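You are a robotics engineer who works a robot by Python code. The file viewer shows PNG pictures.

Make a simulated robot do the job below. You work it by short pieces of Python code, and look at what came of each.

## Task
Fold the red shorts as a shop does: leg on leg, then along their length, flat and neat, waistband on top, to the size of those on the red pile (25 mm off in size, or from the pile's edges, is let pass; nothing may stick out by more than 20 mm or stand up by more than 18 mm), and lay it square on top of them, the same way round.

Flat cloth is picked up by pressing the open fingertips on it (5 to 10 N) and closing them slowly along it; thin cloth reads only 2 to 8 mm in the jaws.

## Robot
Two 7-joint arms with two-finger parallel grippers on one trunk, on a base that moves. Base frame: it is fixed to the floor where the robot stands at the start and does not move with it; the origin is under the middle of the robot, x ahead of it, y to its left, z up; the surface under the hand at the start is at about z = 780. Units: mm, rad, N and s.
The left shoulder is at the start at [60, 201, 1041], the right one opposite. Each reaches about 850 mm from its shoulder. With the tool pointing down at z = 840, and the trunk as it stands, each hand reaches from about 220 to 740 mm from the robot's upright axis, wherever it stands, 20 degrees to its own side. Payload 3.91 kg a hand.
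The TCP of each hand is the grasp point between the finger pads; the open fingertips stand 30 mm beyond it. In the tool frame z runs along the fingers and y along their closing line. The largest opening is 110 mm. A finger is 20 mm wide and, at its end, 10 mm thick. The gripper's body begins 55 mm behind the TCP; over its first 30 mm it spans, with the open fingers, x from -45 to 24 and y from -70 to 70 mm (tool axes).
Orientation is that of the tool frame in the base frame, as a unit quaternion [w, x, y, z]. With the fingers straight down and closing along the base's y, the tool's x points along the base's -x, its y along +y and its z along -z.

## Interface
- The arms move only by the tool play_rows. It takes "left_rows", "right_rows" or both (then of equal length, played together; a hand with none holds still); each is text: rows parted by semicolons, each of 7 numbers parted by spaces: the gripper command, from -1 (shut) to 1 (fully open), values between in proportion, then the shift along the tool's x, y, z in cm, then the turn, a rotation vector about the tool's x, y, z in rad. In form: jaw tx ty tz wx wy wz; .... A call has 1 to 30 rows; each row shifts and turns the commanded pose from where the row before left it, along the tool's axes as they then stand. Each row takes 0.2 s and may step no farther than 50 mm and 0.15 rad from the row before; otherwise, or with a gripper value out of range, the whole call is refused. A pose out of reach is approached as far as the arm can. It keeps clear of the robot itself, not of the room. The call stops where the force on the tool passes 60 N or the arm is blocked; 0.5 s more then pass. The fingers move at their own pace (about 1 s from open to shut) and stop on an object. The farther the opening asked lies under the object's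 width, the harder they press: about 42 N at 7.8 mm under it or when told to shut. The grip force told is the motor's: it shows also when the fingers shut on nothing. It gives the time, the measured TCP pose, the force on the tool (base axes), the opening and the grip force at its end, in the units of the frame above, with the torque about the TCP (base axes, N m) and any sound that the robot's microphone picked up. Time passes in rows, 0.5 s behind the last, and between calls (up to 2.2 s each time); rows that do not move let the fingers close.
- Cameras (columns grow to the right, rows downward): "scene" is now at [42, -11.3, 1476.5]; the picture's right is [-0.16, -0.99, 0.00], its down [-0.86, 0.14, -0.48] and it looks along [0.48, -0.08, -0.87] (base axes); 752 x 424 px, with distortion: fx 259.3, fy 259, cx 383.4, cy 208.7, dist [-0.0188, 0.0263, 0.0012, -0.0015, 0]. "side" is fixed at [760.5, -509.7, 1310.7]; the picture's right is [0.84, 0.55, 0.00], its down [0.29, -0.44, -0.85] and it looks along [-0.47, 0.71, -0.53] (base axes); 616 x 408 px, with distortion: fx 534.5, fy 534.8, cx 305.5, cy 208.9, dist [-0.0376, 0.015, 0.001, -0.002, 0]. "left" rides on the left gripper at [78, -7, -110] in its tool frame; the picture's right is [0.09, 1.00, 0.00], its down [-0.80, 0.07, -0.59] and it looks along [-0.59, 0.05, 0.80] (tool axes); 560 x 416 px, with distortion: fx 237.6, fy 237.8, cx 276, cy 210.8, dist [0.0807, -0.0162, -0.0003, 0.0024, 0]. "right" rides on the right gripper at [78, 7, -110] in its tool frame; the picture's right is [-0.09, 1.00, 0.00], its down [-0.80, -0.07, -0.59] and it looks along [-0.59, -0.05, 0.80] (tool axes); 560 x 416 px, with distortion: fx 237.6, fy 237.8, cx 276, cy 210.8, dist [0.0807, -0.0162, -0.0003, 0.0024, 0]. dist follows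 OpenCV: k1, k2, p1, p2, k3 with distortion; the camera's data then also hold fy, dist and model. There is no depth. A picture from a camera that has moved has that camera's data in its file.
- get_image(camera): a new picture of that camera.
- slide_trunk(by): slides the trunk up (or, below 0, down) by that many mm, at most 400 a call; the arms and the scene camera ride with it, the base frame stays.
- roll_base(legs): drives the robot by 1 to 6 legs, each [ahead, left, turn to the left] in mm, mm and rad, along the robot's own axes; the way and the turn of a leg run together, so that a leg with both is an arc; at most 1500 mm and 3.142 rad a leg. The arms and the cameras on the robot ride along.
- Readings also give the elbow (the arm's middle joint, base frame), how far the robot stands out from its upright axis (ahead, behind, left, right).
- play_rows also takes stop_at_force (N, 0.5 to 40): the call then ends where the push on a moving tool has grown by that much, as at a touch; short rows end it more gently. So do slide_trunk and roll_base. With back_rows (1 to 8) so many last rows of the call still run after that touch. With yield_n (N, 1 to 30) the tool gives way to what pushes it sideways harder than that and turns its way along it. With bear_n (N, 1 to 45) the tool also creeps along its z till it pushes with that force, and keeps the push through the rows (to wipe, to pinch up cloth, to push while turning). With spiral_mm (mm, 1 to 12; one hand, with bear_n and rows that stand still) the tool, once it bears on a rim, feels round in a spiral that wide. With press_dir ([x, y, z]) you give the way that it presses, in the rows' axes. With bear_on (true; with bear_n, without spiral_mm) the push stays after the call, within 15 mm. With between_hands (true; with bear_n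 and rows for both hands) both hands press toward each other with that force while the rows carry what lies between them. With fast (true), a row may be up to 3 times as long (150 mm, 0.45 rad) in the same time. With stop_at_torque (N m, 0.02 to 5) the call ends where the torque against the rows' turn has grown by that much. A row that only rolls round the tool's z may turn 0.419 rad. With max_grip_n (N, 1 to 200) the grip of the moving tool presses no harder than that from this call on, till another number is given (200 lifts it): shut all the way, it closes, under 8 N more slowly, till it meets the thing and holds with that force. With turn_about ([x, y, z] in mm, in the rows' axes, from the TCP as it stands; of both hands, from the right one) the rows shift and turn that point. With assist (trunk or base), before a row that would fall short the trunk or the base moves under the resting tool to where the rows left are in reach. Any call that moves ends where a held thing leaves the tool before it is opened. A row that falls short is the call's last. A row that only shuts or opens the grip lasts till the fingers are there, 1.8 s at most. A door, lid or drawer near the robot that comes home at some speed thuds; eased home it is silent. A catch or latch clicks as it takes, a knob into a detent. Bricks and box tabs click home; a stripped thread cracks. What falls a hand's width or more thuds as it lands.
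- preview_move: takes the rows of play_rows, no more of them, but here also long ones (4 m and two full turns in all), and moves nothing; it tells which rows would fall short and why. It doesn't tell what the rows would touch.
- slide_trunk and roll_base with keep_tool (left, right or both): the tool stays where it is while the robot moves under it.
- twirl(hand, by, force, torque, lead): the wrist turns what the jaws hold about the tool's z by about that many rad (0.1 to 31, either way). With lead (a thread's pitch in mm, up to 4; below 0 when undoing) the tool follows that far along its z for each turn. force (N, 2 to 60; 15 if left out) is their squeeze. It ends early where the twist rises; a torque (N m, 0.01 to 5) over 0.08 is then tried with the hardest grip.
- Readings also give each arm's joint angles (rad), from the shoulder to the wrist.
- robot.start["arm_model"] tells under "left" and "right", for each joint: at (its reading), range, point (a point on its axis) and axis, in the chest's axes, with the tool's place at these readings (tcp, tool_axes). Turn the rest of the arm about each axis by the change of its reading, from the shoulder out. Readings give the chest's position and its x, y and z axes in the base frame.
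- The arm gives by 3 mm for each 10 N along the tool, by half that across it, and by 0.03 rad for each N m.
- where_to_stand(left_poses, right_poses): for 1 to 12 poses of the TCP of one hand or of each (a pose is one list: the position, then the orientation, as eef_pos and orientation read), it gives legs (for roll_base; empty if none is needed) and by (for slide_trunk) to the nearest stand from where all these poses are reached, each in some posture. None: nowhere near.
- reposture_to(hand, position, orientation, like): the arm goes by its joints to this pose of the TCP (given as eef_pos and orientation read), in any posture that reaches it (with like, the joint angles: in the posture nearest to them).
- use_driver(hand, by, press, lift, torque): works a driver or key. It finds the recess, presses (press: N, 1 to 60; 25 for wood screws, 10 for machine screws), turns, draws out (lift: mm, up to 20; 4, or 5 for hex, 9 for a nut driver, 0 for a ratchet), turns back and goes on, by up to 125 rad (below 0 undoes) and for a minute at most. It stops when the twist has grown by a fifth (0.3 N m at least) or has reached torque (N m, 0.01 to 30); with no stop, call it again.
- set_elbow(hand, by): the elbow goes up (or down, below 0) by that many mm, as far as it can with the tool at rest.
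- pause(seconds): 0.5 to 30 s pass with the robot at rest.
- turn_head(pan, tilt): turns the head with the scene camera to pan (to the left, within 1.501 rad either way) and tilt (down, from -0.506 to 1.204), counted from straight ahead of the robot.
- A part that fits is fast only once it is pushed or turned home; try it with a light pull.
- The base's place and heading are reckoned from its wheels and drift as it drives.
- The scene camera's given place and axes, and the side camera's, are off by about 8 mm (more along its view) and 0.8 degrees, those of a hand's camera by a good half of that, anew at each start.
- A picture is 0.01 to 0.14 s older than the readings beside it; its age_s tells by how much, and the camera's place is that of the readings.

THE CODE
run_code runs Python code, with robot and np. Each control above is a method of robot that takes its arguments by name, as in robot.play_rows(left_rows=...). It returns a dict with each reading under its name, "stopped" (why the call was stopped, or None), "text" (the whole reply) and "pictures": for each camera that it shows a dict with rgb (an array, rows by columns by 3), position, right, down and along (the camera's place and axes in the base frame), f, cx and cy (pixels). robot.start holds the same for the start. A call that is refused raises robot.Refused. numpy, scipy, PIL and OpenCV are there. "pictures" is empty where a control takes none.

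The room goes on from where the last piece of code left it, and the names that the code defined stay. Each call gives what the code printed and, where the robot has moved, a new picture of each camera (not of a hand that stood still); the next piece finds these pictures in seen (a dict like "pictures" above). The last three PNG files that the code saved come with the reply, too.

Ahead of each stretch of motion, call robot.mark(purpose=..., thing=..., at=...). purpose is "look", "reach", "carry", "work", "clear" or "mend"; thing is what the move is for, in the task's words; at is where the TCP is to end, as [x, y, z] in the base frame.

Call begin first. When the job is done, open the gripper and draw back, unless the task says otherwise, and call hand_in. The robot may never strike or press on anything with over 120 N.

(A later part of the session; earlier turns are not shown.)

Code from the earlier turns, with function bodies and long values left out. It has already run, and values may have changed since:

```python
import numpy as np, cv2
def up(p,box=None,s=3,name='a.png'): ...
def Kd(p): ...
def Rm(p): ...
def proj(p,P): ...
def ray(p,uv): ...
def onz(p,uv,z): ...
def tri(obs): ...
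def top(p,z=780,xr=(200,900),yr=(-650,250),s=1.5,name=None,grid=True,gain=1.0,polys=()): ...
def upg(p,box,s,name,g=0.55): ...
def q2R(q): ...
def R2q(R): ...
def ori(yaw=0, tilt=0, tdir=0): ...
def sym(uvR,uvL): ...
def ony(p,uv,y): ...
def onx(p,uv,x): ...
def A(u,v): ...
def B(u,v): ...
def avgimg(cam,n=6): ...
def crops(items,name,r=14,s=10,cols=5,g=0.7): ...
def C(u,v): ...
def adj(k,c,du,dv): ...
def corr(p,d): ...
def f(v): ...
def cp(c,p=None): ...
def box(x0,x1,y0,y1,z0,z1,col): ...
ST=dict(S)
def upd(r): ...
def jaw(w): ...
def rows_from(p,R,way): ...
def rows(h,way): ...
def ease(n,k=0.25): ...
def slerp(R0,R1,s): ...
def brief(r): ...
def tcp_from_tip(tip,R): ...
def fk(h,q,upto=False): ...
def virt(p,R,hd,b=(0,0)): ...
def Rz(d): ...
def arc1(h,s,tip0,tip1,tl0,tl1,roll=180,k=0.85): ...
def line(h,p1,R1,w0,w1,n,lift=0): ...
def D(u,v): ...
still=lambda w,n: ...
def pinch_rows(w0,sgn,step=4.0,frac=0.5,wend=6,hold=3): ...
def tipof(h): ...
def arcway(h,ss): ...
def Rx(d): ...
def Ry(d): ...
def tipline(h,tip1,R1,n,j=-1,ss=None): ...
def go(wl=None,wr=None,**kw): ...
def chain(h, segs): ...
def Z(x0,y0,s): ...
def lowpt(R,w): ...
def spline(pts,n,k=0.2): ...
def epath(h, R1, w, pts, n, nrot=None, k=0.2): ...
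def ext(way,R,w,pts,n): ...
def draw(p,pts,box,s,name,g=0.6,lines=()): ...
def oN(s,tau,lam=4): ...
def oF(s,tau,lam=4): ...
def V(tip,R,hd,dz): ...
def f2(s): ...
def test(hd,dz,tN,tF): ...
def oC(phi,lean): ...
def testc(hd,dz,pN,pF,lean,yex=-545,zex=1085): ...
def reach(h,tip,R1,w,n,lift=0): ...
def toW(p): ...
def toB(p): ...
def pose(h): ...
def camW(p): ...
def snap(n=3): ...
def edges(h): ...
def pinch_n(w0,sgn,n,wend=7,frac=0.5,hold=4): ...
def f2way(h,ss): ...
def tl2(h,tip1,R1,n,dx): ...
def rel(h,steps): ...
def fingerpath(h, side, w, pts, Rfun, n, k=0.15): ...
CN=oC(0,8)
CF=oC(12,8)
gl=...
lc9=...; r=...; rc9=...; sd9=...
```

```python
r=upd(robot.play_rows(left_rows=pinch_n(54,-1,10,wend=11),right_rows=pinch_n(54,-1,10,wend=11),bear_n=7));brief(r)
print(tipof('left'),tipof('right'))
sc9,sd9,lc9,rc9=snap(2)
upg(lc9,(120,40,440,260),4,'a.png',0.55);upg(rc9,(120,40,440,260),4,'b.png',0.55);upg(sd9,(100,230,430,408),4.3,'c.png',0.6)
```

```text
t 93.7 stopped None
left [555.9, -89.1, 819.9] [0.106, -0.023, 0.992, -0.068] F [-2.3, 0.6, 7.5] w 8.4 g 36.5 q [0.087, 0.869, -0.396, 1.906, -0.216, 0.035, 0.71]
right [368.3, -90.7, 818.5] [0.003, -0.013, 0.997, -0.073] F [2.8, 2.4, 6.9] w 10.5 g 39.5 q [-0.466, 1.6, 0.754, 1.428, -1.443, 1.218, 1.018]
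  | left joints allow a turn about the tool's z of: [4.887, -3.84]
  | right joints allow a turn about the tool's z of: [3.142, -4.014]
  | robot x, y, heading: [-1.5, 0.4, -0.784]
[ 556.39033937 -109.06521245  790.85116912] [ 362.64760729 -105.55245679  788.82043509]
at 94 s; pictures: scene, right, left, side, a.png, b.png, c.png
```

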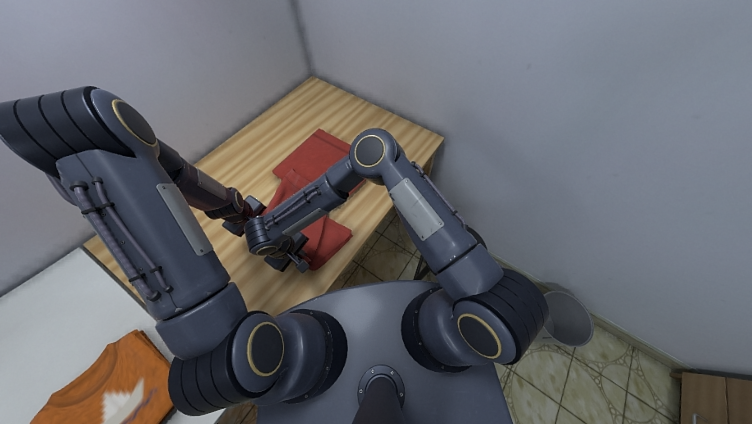

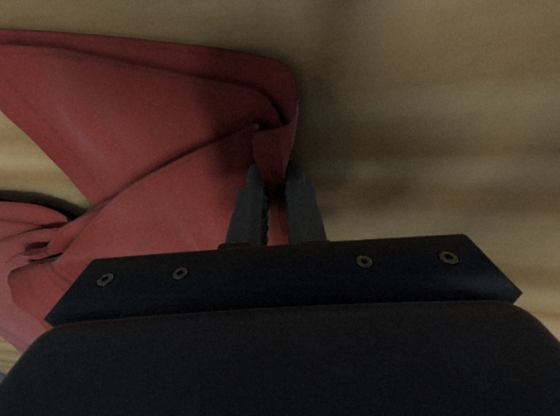

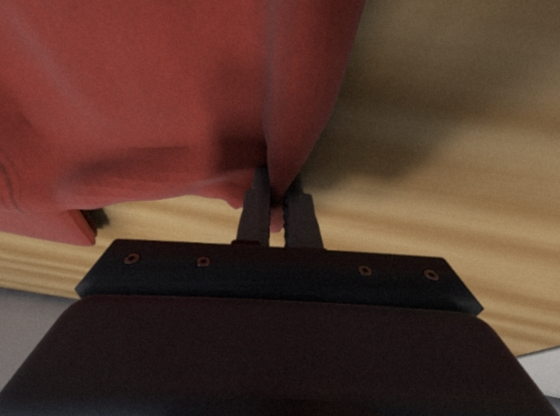

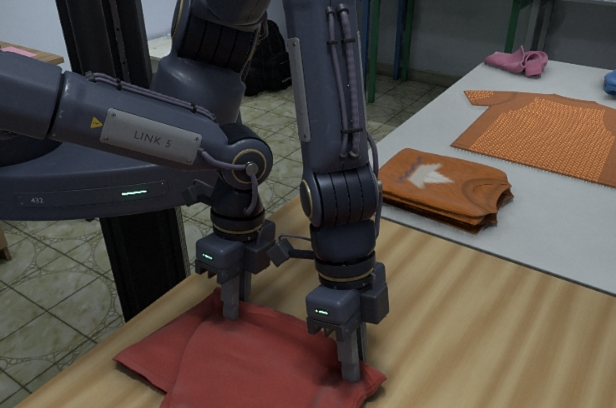

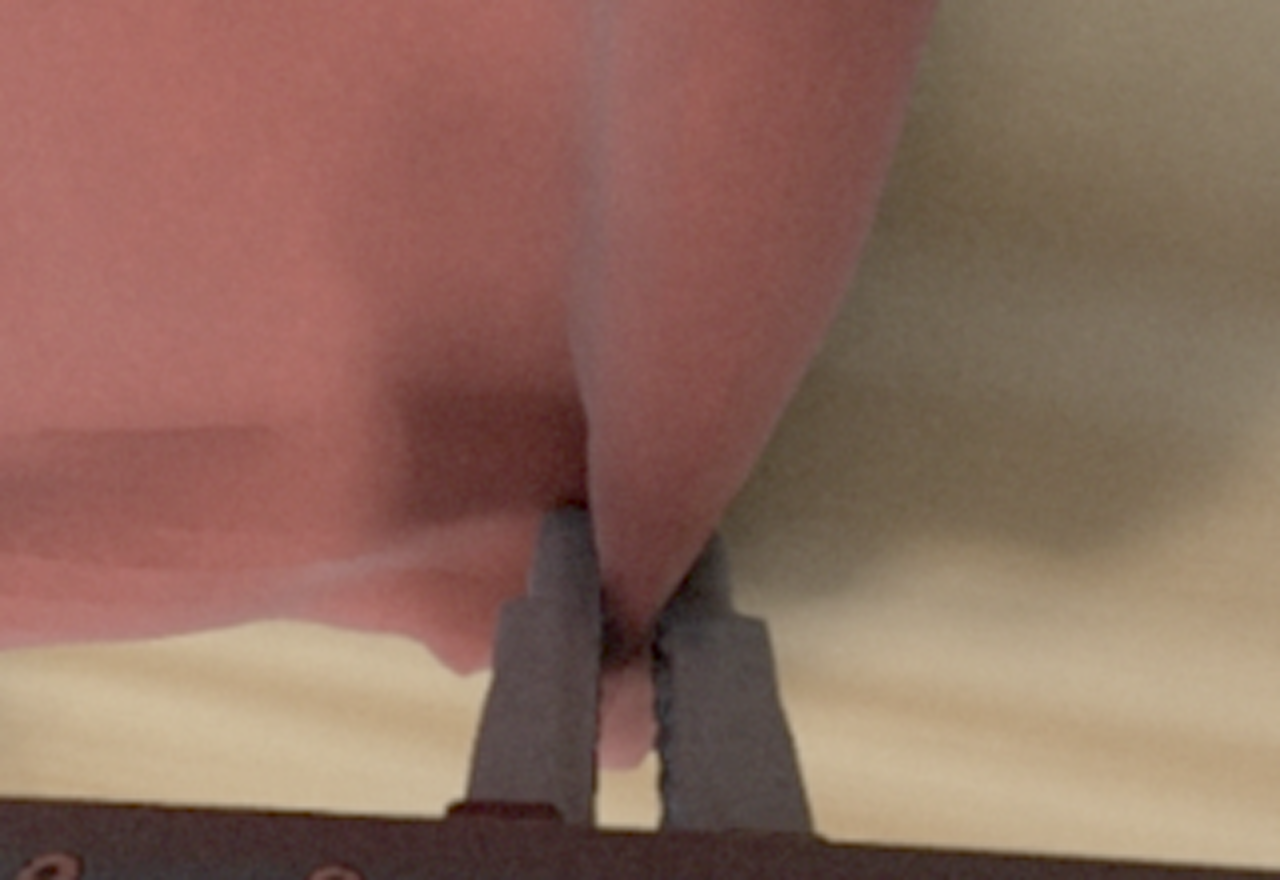

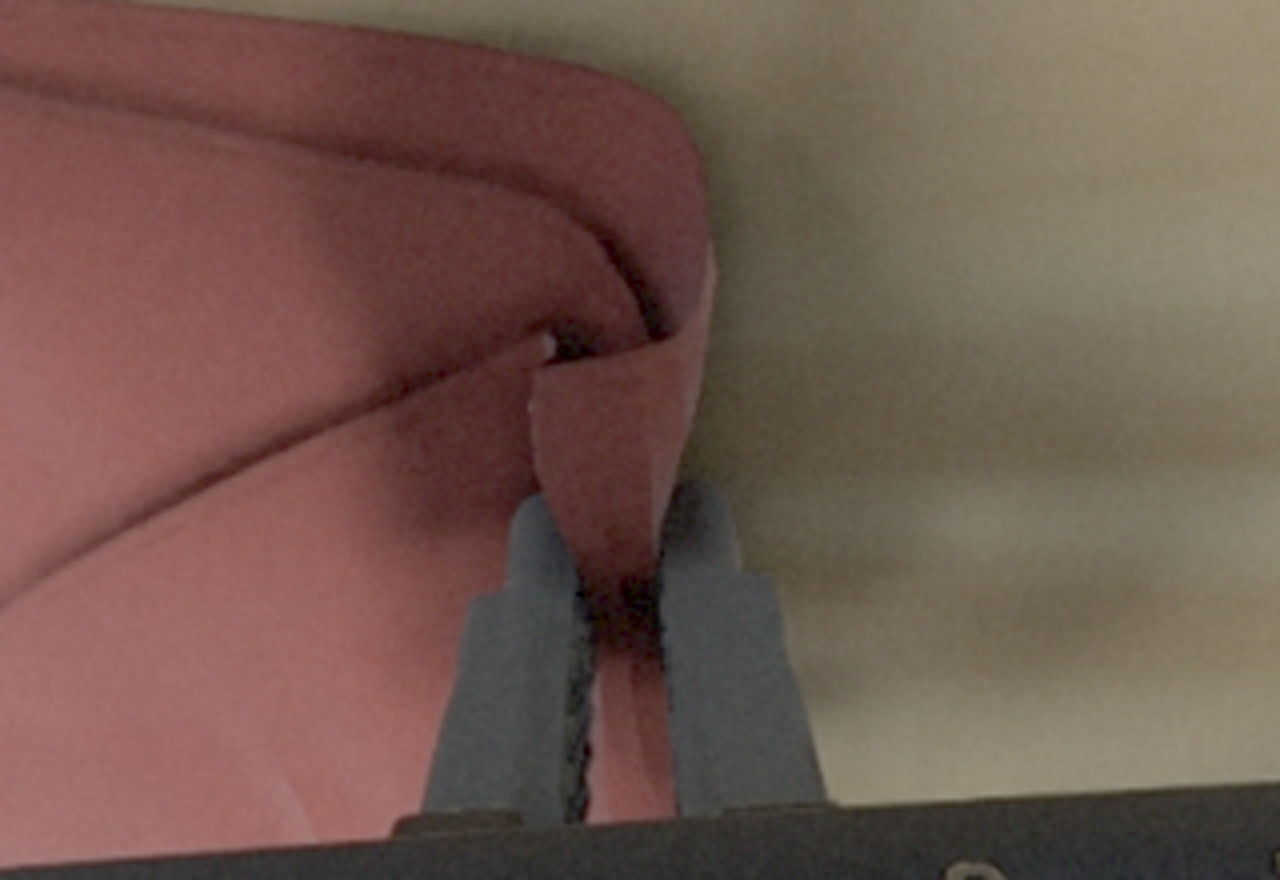

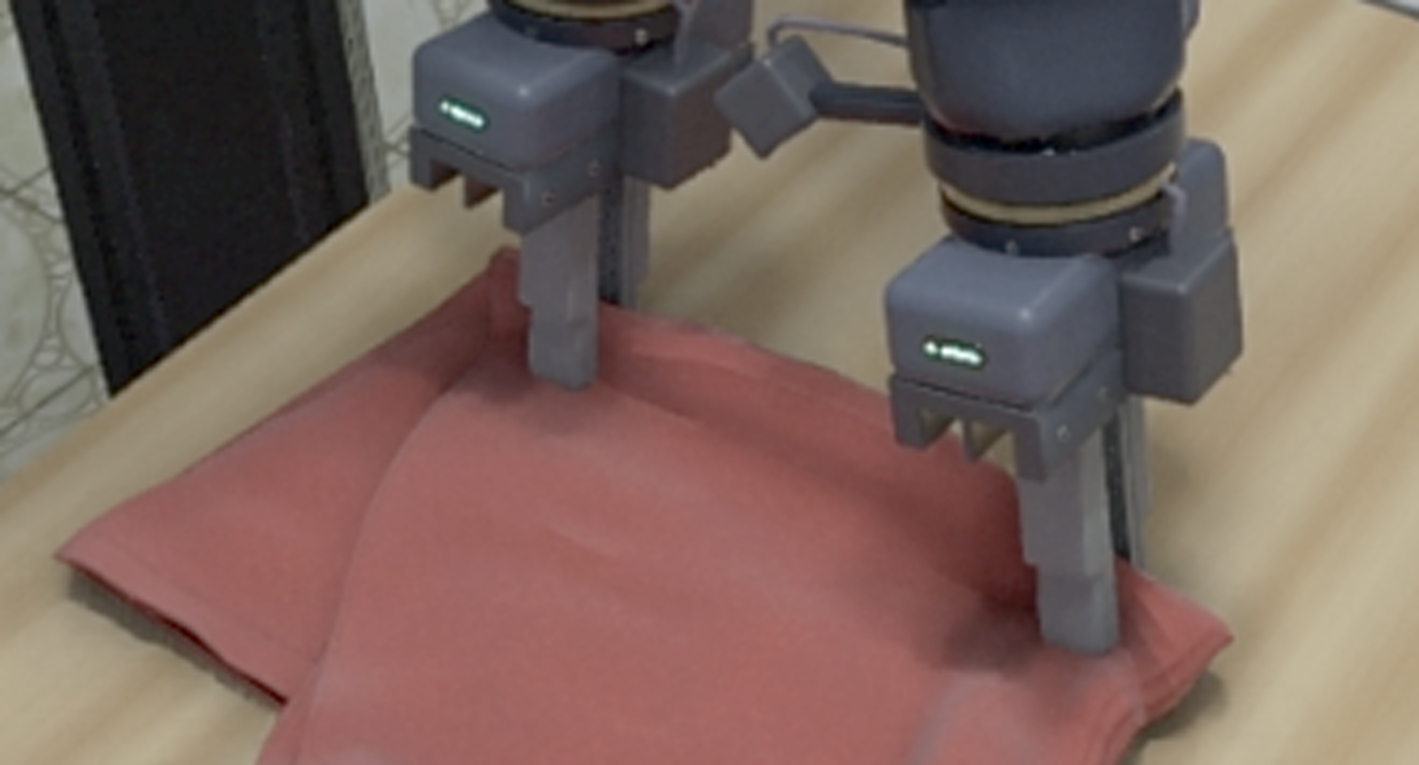

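```python
G0={h:tipof(h) for h in('left','right')};print(G0)
def cway(h,P,lean,phi=None):
    out=[]
    for (dx,dy,z),l in zip(P,lean):
        R=oC(12 if h=='left' else 0,l);out.append((tcp_from_tip([G0[h][0]+dx+(-1 if h=='left' else 1)*min(1.0,(z-790)/30),G0[h][1]+dy,z],R),R,-1))
    return out
robot.mark(purpose='carry',thing='folded red shorts',at=toB(tcp_from_tip([444,-320,822],oC(0,45))))
n=16
P=spline([[0,0,790],[0,-22,840],[2,-105,945],[15,-190,1060]],n,0.25);lean=8+12*ease(n)
r=go(cway('left',P,lean),cway('right',P,lean))
sc9,sd9,lc9,rc9=snap(2)
upg(sc9,(170,90,420,300),5,'a.png',0.65)
```

```text
{'left': array([ 556.39033937, -109.06521245,  790.85116912]), 'right': array([ 362.64760729, -105.55245679,  788.82043509])}
t 97.4 stopped None
left [575.1, -273.4, 1084.6] [0.104, -0.033, 0.979, -0.17] F [0.1, -0.3, -1.8] w 8.1 g 34.7 q [-0.291, 0.572, -0.353, 1.464, -0.103, 0.737, 0.878]
right [390.1, -276.2, 1084.1] [-0.002, -0.016, 0.985, -0.172] F [0.2, 0.3, -1.4] w 9.7 g 35.7 q [-0.314, 1.068, 0.895, 1.326, -1.244, 1.658, 0.501]
  | left joints allow a turn about the tool's z of: [4.363, -2.618]
  | right joints allow a turn about the tool's z of: [2.618, -3.491]
  | robot x, y, heading: [-1.5, 0.4, -0.784]
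tips [ 570.2 -299.7 1057. ] [ 378.7 -297.4 1055.9]
at 97 s; pictures: scene, right, left, side, a.png
```

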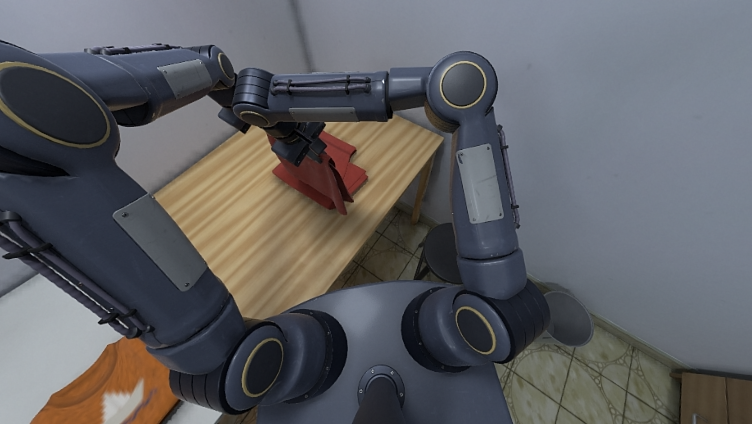

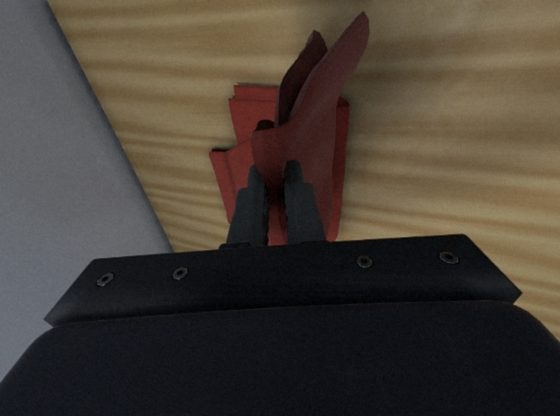

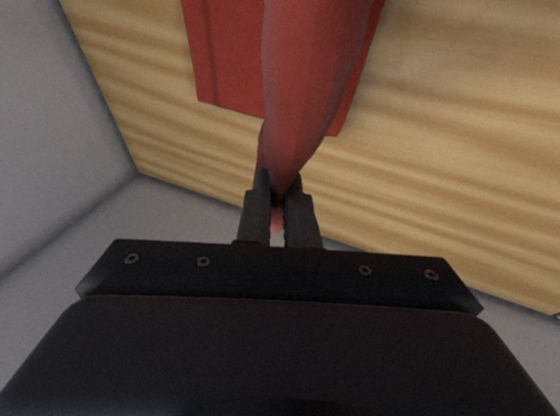

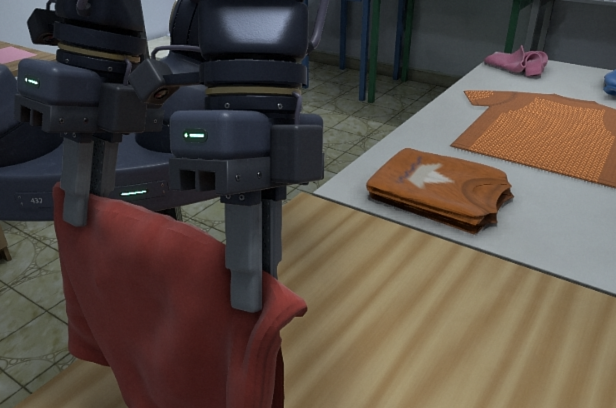

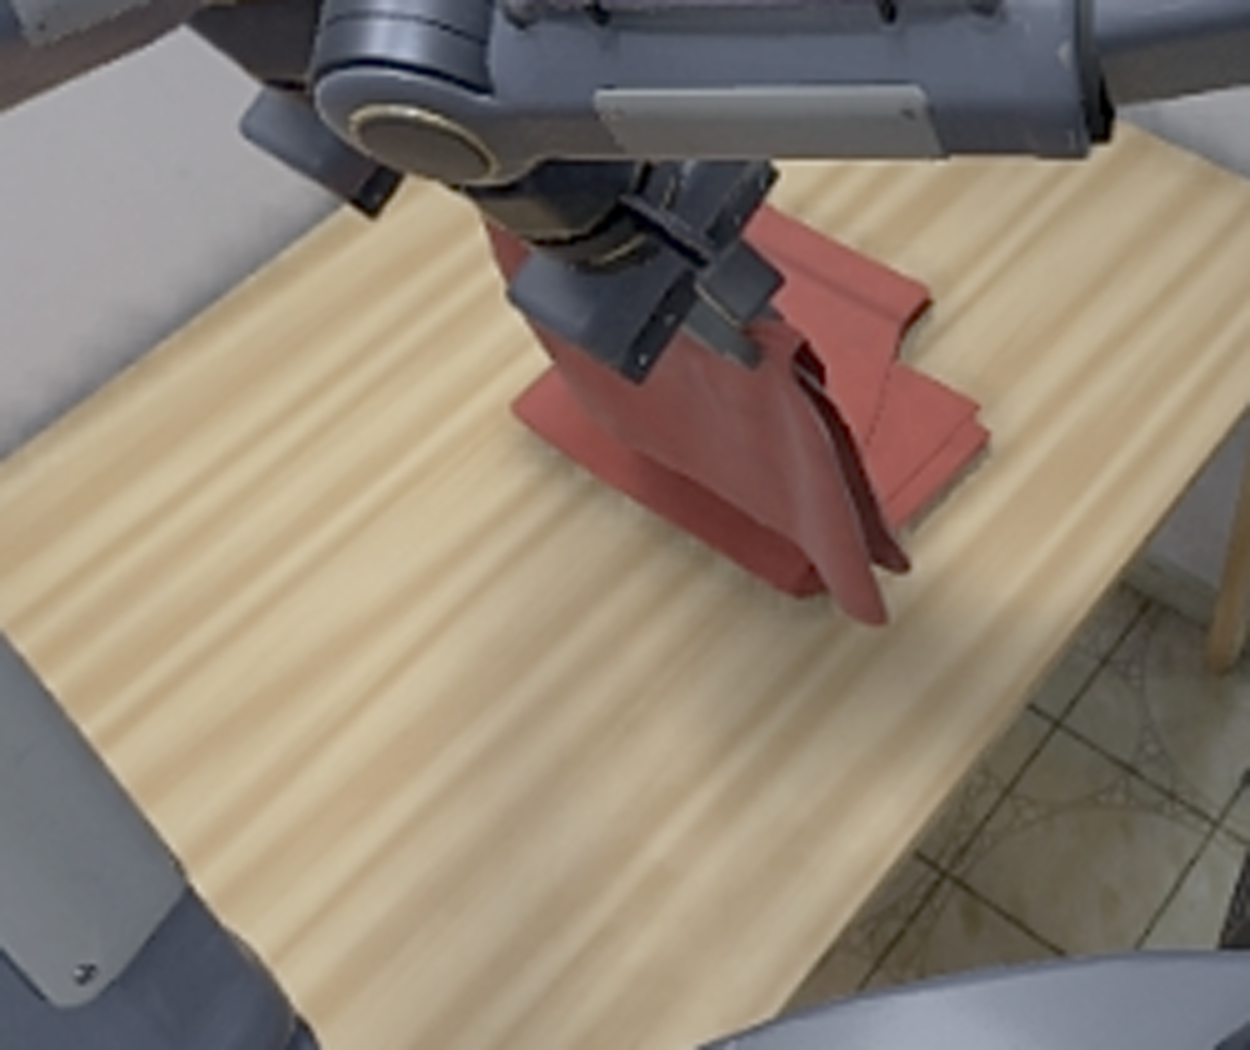

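```python
za=Z(170,90,5)
print('low corner',tri([(rc9,[364,13]),(sc9,za(880,622))]));print('top corner',tri([(rc9,[316,31]),(sc9,za(905,570))]))
upg(rc9,(190,0,400,200),6,'a.png',0.5);upg(sd9,(30,160,330,408),4.5,'b.png',0.55)
DX=81
Pa=spline([[15,-190,1058],[50,-320,1072],[DX,-455,1062]],12,0.25);la=20+25*ease(12)
Pb=spline([[DX,-455,1062],[DX,-420,1015],[DX,-345,945],[DX,-275,878],[DX,-212,824]],16,0.2);lb_=np.full(16,45.)
print(robot.preview_move(left_rows=rows('left',cway('left',np.vstack([Pa,Pb]),np.r_[la,lb_])),right_rows=rows('right',cway('right',np.vstack([Pa,Pb]),np.r_[la,lb_])))['text'])
```

```text
low corner (array([ 300.613302  , -267.62089721,  884.49795171]), [array([-0.1, -0. ]), array([-0., -0.])])
top corner (array([ 310.4366289 , -308.44240955,  881.65914718]), [array([3.5, 1.3]), array([ 1. , -0.7])])
every row is in reach
at 100 s; pictures: scene, side, a.png, b.png
```

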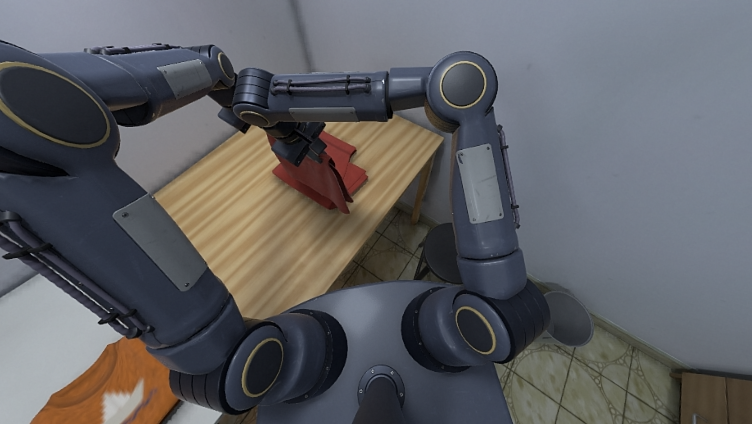

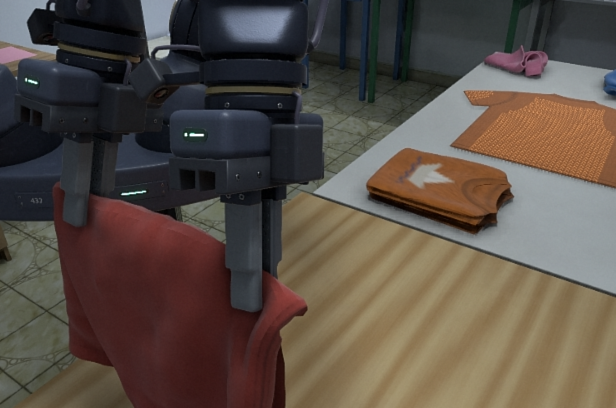

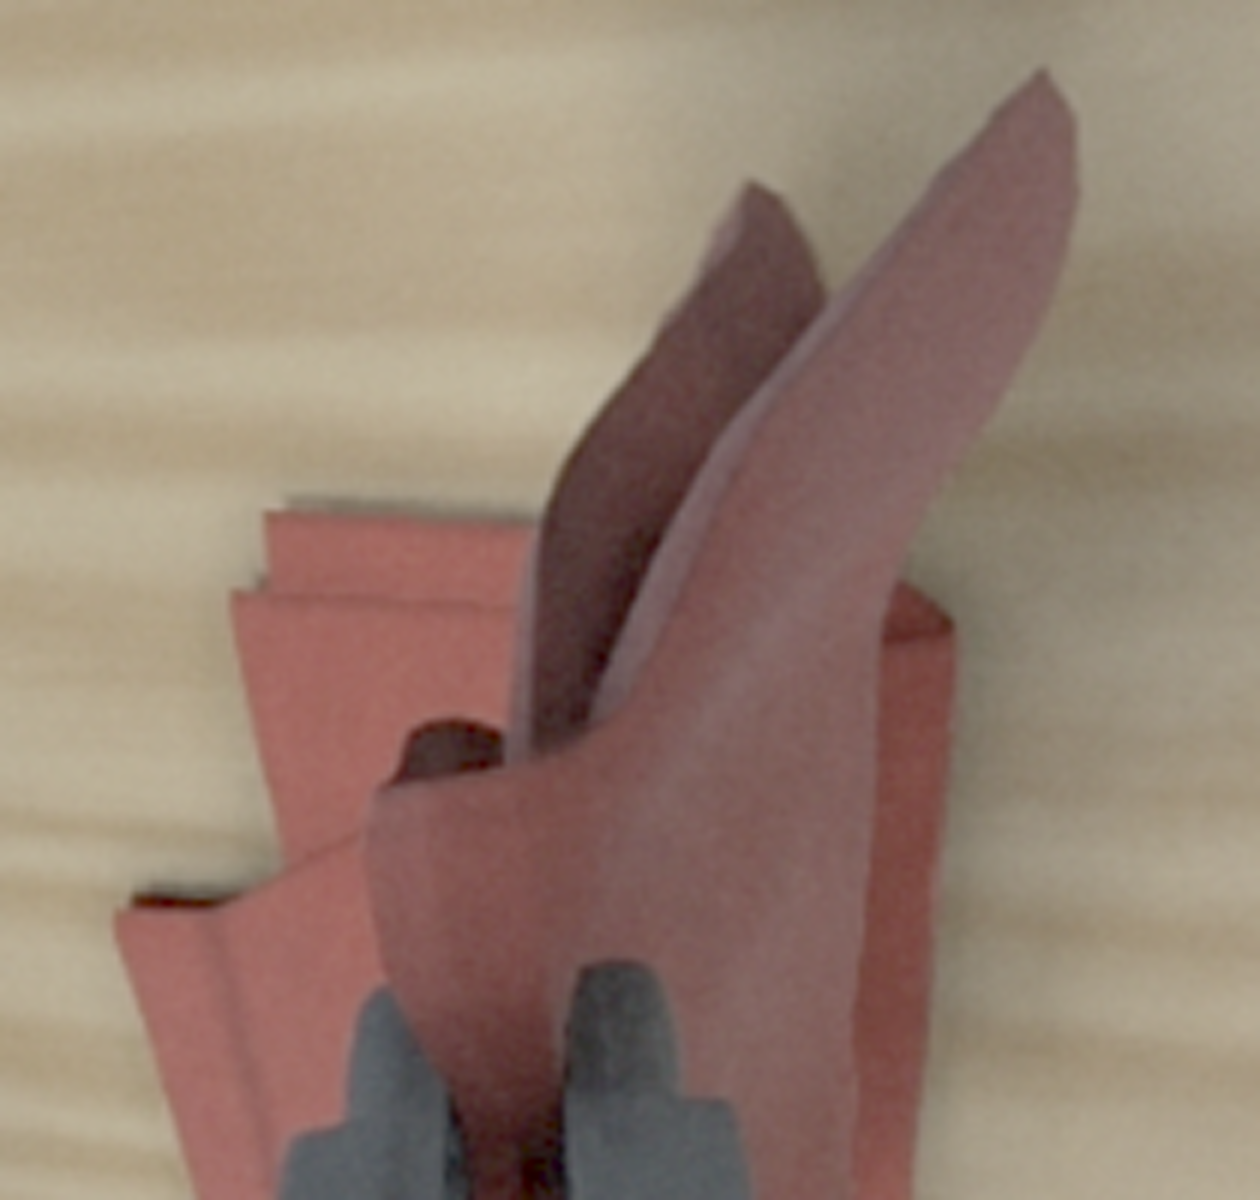

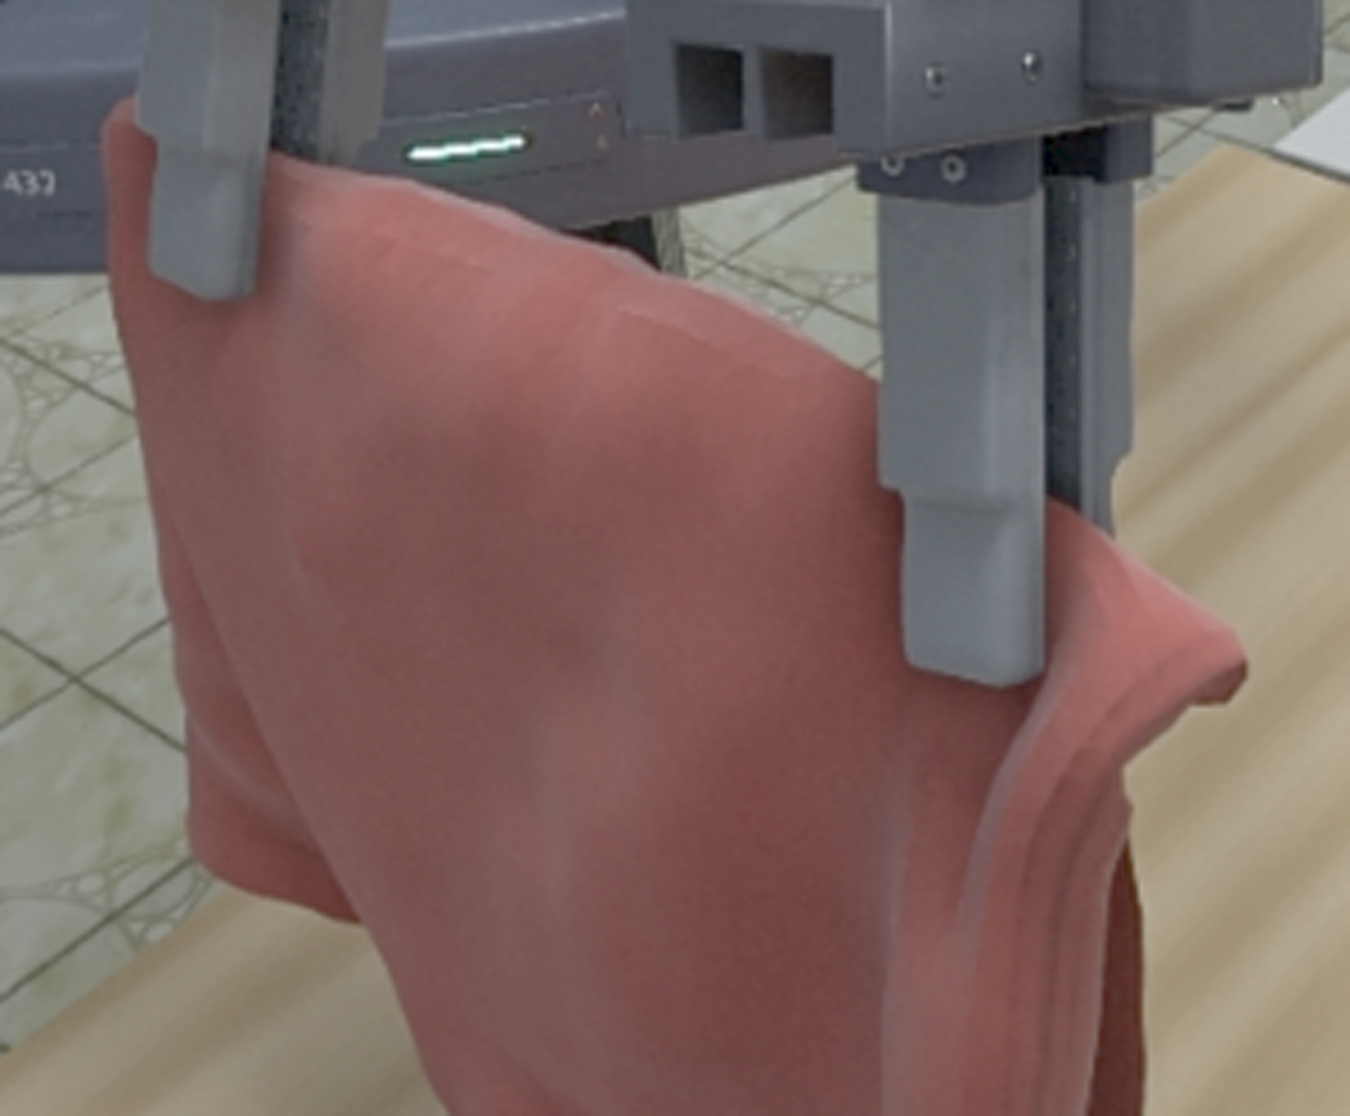

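```python
Pa=spline([[15,-190,1058],[55,-330,1070],[DX,-470,1060]],15,0.3);la=20+29*ease(15)
r=go(cway('left',Pa,la),cway('right',Pa,la))
sc9,sd9,lc9,rc9=snap(2)
upg(sc9,(230,60,430,230),6.5,'a.png',0.65);upg(rc9,(150,0,460,240),4.4,'b.png',0.5)
```

```text
t 104.3 stopped None
left [647.5, -538.5, 1079.7] [0.104, -0.052, 0.904, -0.412] F [0.3, 0.1, -2.0] w 7.6 g 33.1 q [-0.138, 1.321, -0.096, 0.298, 0.15, 0.757, 0.845]
right [462.8, -541.0, 1079.9] [0.008, -0.013, 0.91, -0.414] F [0.2, 0.2, -1.7] w 9.5 g 35.1 q [-0.269, 1.23, 0.553, 0.812, -1.691, 1.435, 0.061]
  | left joints allow a turn about the tool's z of: [3.84, -2.094]
  | right joints allow a turn about the tool's z of: [2.967, -2.967]
  | robot x, y, heading: [-1.5, 0.4, -0.784]
tips [ 635.  -579.  1060.5] [ 444.1 -576.6 1060.2]
at 104 s; pictures: scene, right, left, side, a.png, b.png
```

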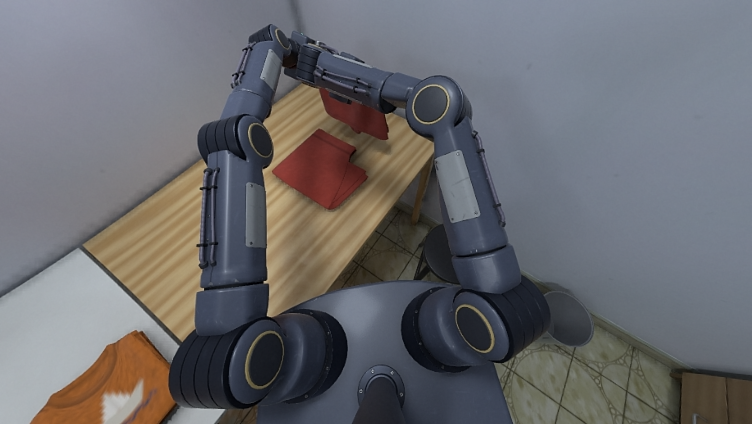

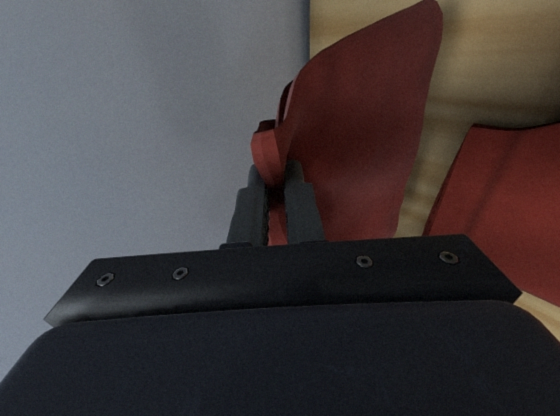

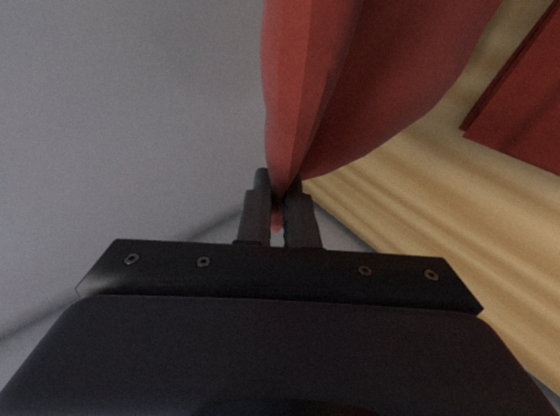

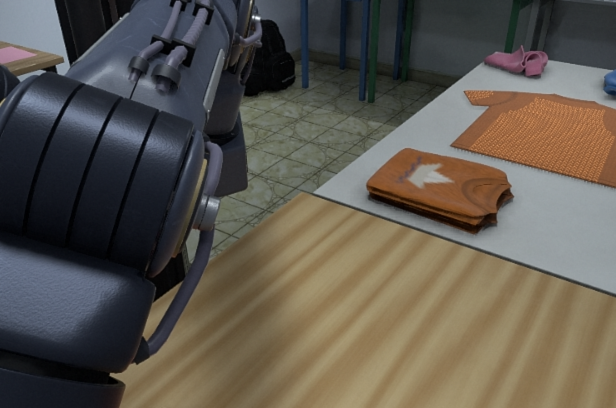

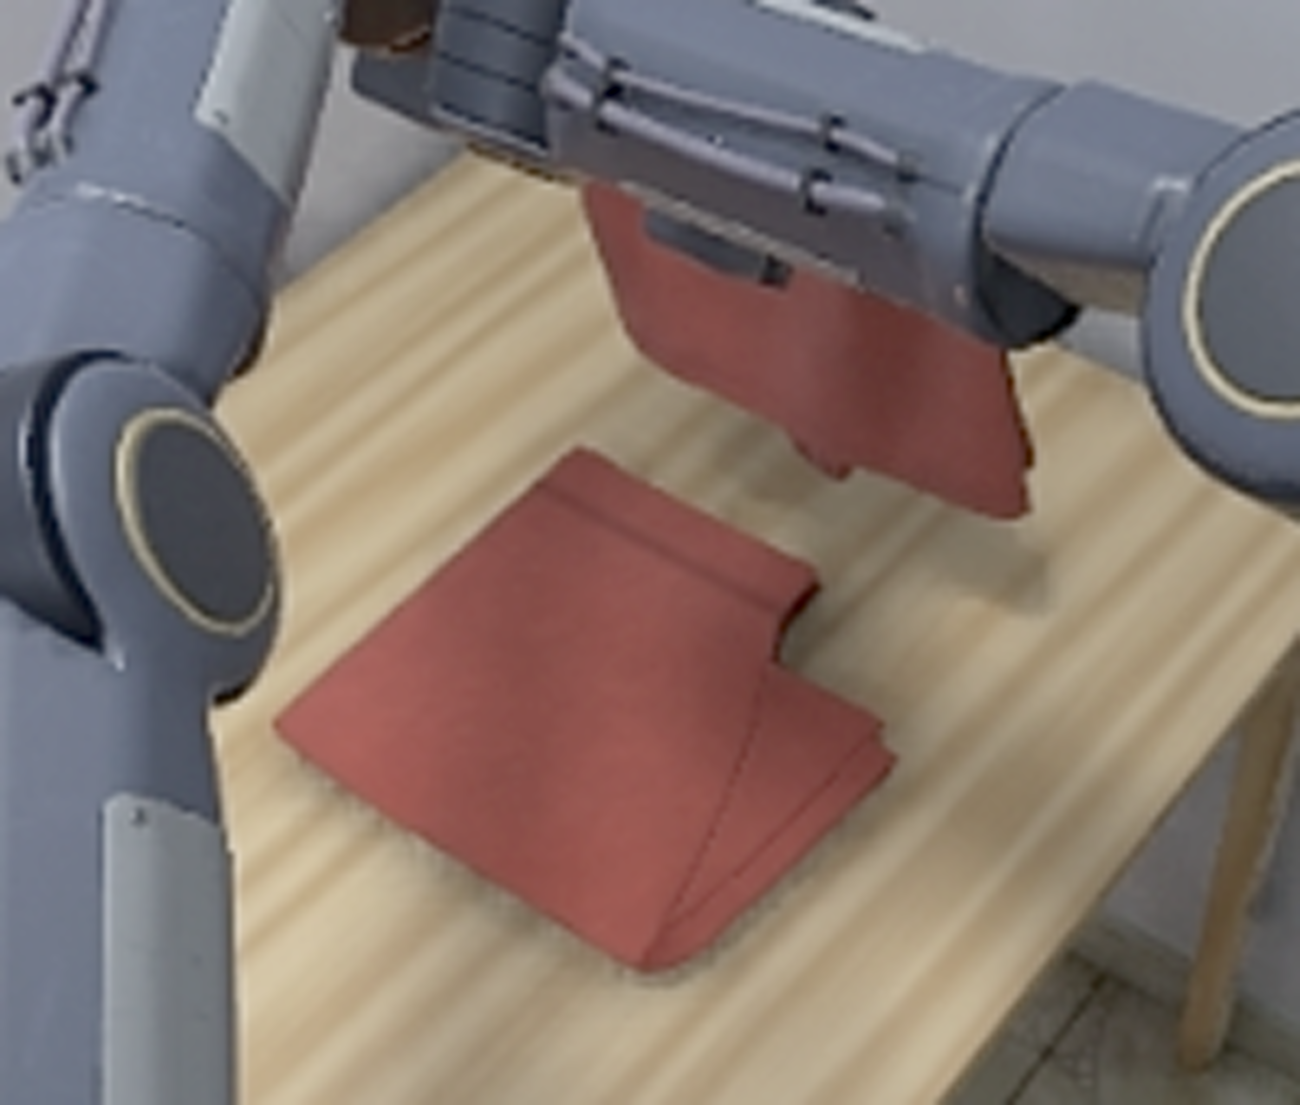

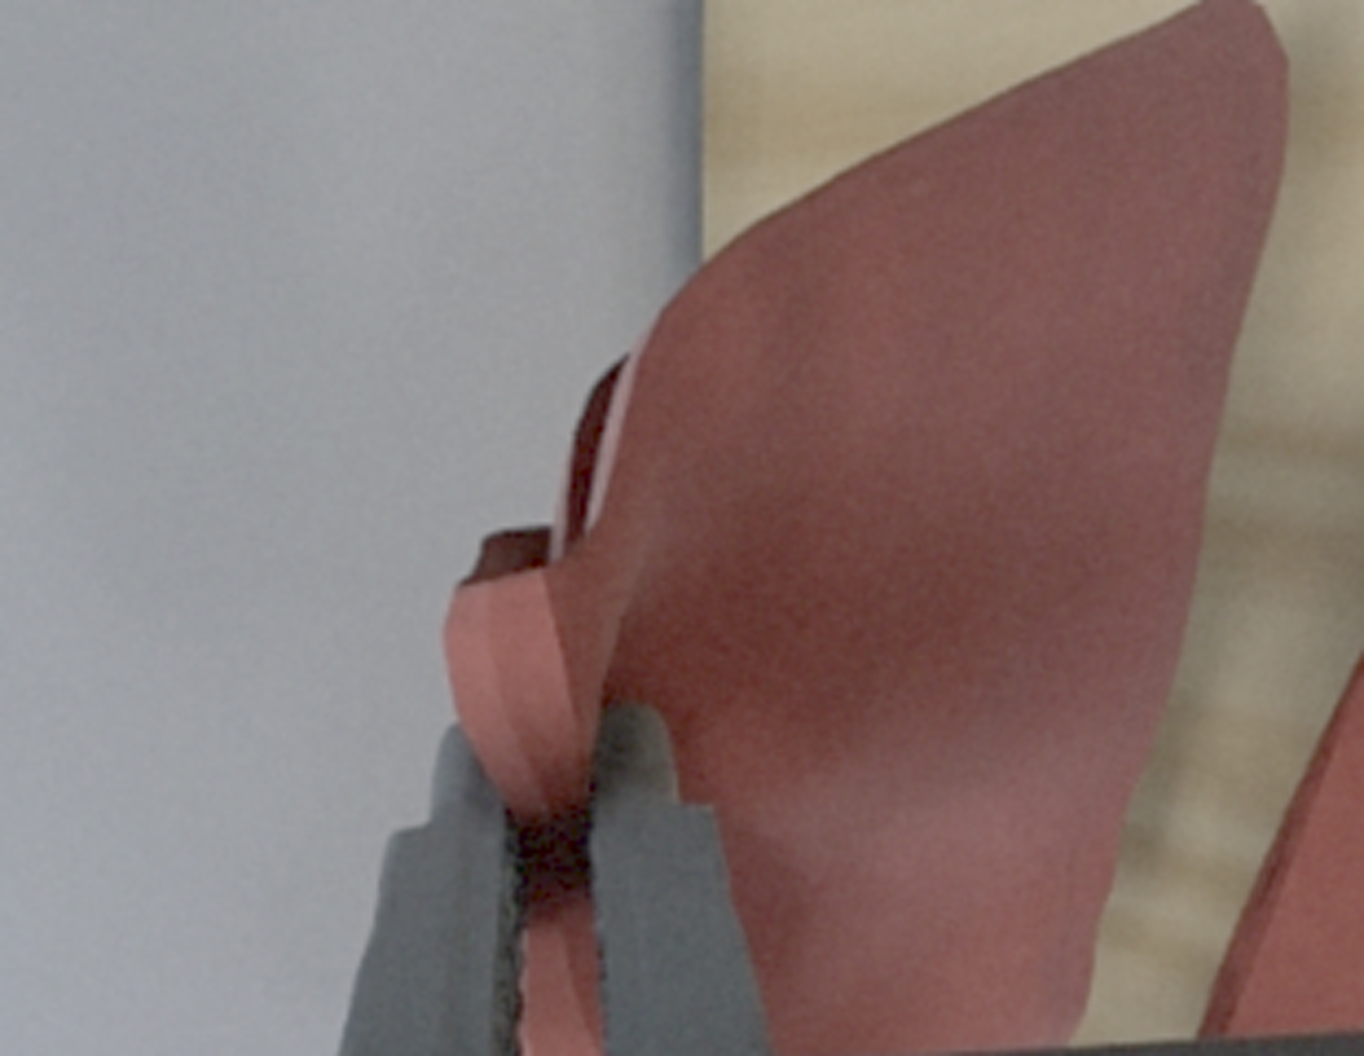

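```python
Pb=spline([[DX,-470,1060],[DX,-440,1026],[DX,-380,966],[DX,-300,894],[DX,-252,853]],18,0.2);lb_=49-3*ease(18)
r=go(cway('left',Pb,lb_),cway('right',Pb,lb_))
sc9,sd9,lc9,rc9=snap(3)
upg(sc9,(230,90,430,230),6.5,'a.png',0.65);top(sc9,z=812,xr=(300,750),yr=(-650,-200),s=2.4,name='b.png')
```

```text
t 109.6 stopped None
left [642.3, -321.4, 874.1] [0.099, -0.058, 0.915, -0.386] F [0.2, -0.7, -1.1] w 7.6 g 33.5 q [0.475, 1.093, 0.372, 1.365, 0.12, 0.068, 0.253]
right [458.3, -322.4, 873.3] [0.004, -0.01, 0.919, -0.395] F [0.1, -0.2, -1.0] w 9.5 g 34.7 q [-0.447, 1.583, 0.548, 1.051, -1.749, 1.522, 0.684]
  | left joints allow a turn about the tool's z of: [4.538, -3.84]
  | right joints allow a turn about the tool's z of: [2.269, -3.665]
  | robot x, y, heading: [-1.5, 0.4, -0.784]
tips [ 636.  -360.7  853.6] [ 445.7 -357.1  852.7]
at 110 s; pictures: scene, right, left, side, a.png, b.png
```

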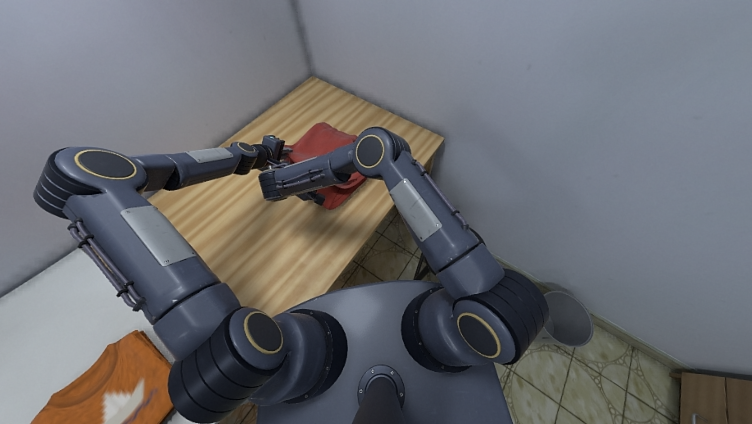

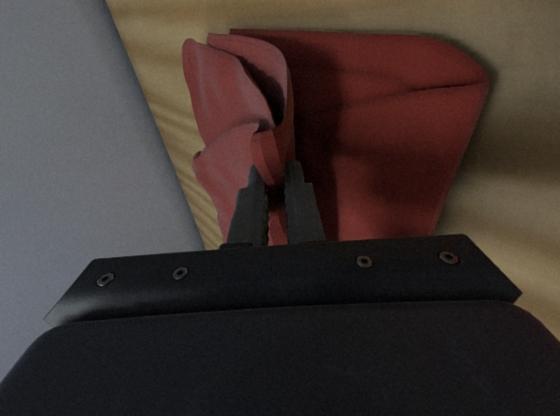

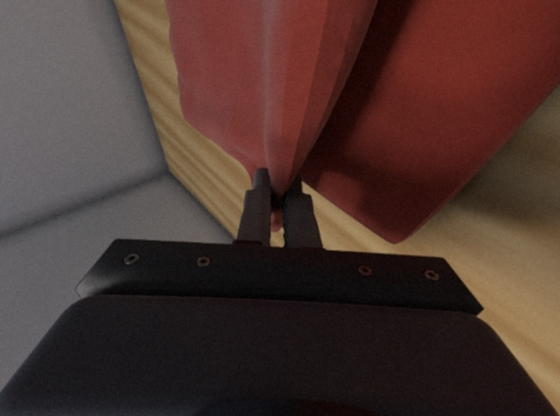

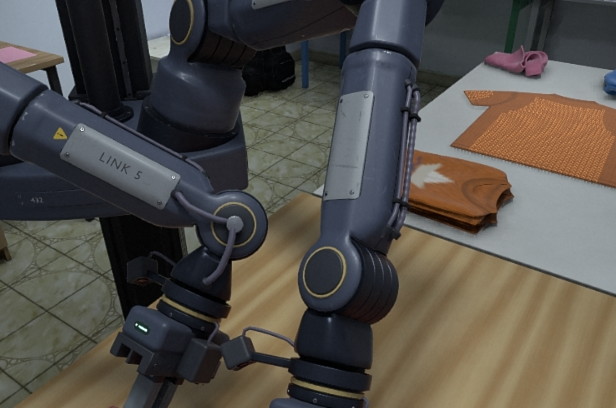

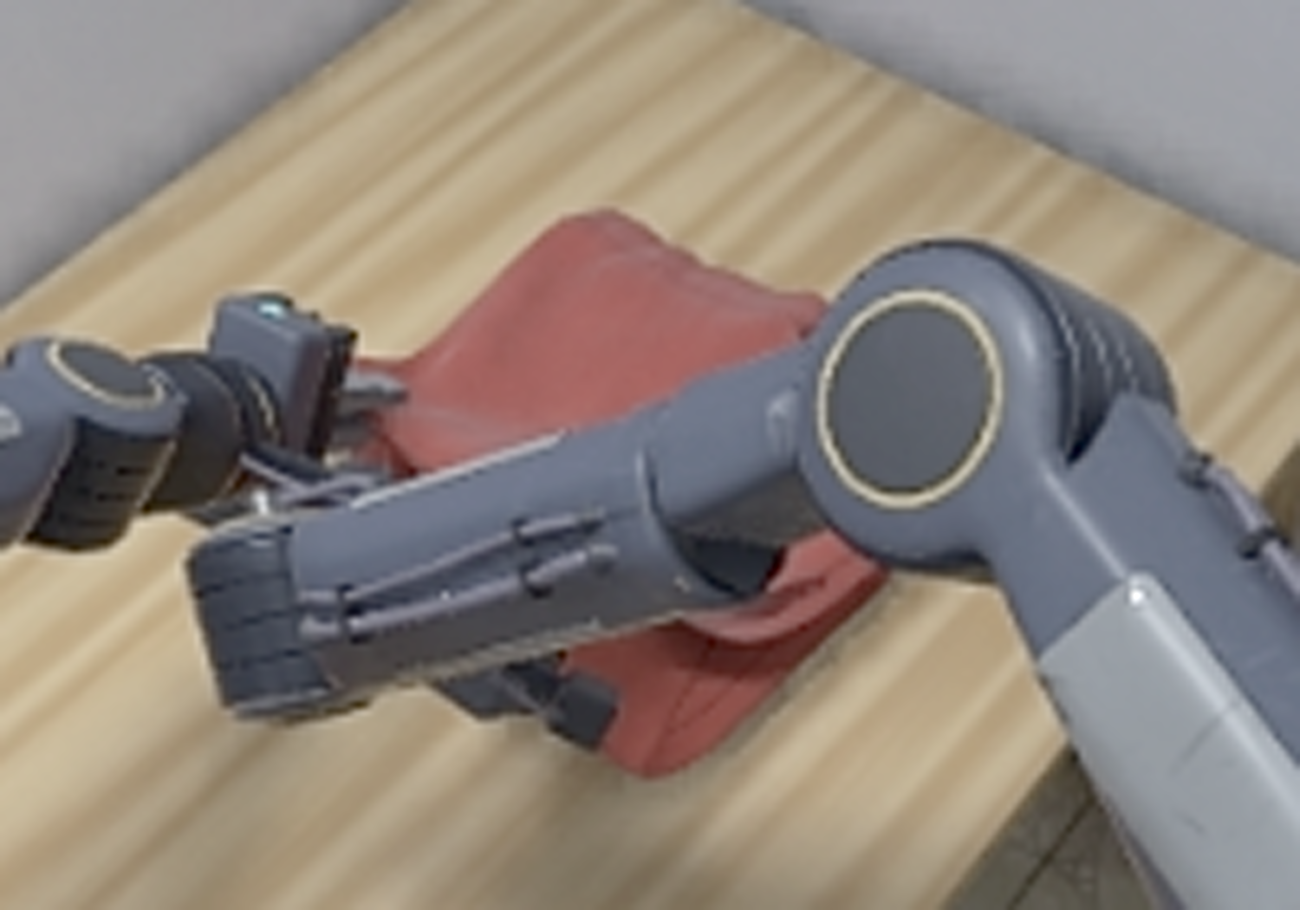

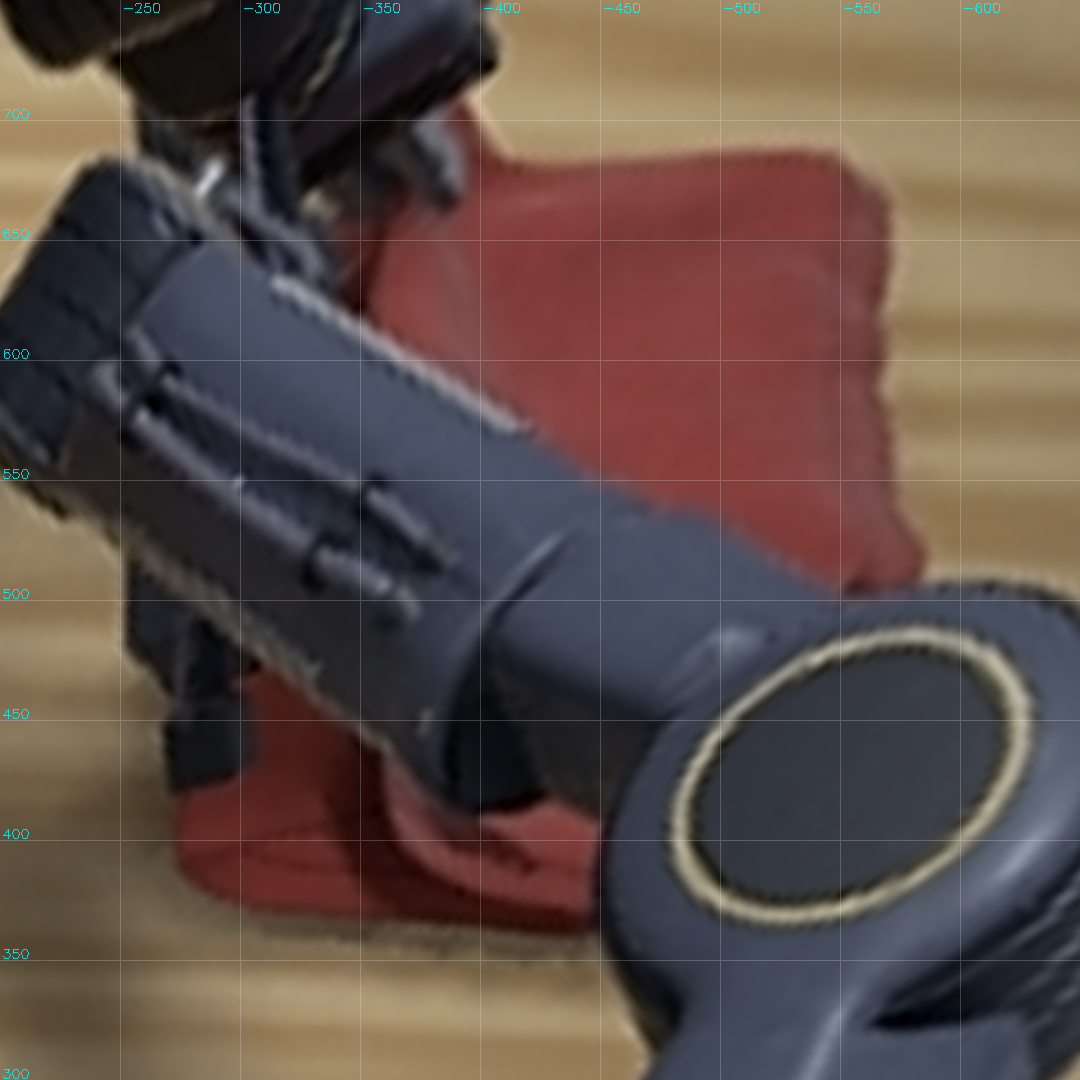

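```python
PO=np.array([[664,-281,806],[659,-532,812],[479,-533,812],[478,-495,810],[466,-474,802],[389,-477,799],[388,-466,797],[370,-465,795],[380,-310,795],[397,-281,797],[664,-281,806]],float)
draw(rc9,[],(150,0,520,250),3.8,'a.png',0.5,lines=[(PO,(0,255,0))]);draw(lc9,[],(130,0,560,260),3.3,'b.png',0.5,lines=[(PO,(0,255,0))])
top(rc9,z=805,xr=(330,560),yr=(-620,-240),s=3.4,name='c.png',gain=1.8,polys=[PO])
```

```text
at 110 s; pictures: a.png, b.png, c.png
```

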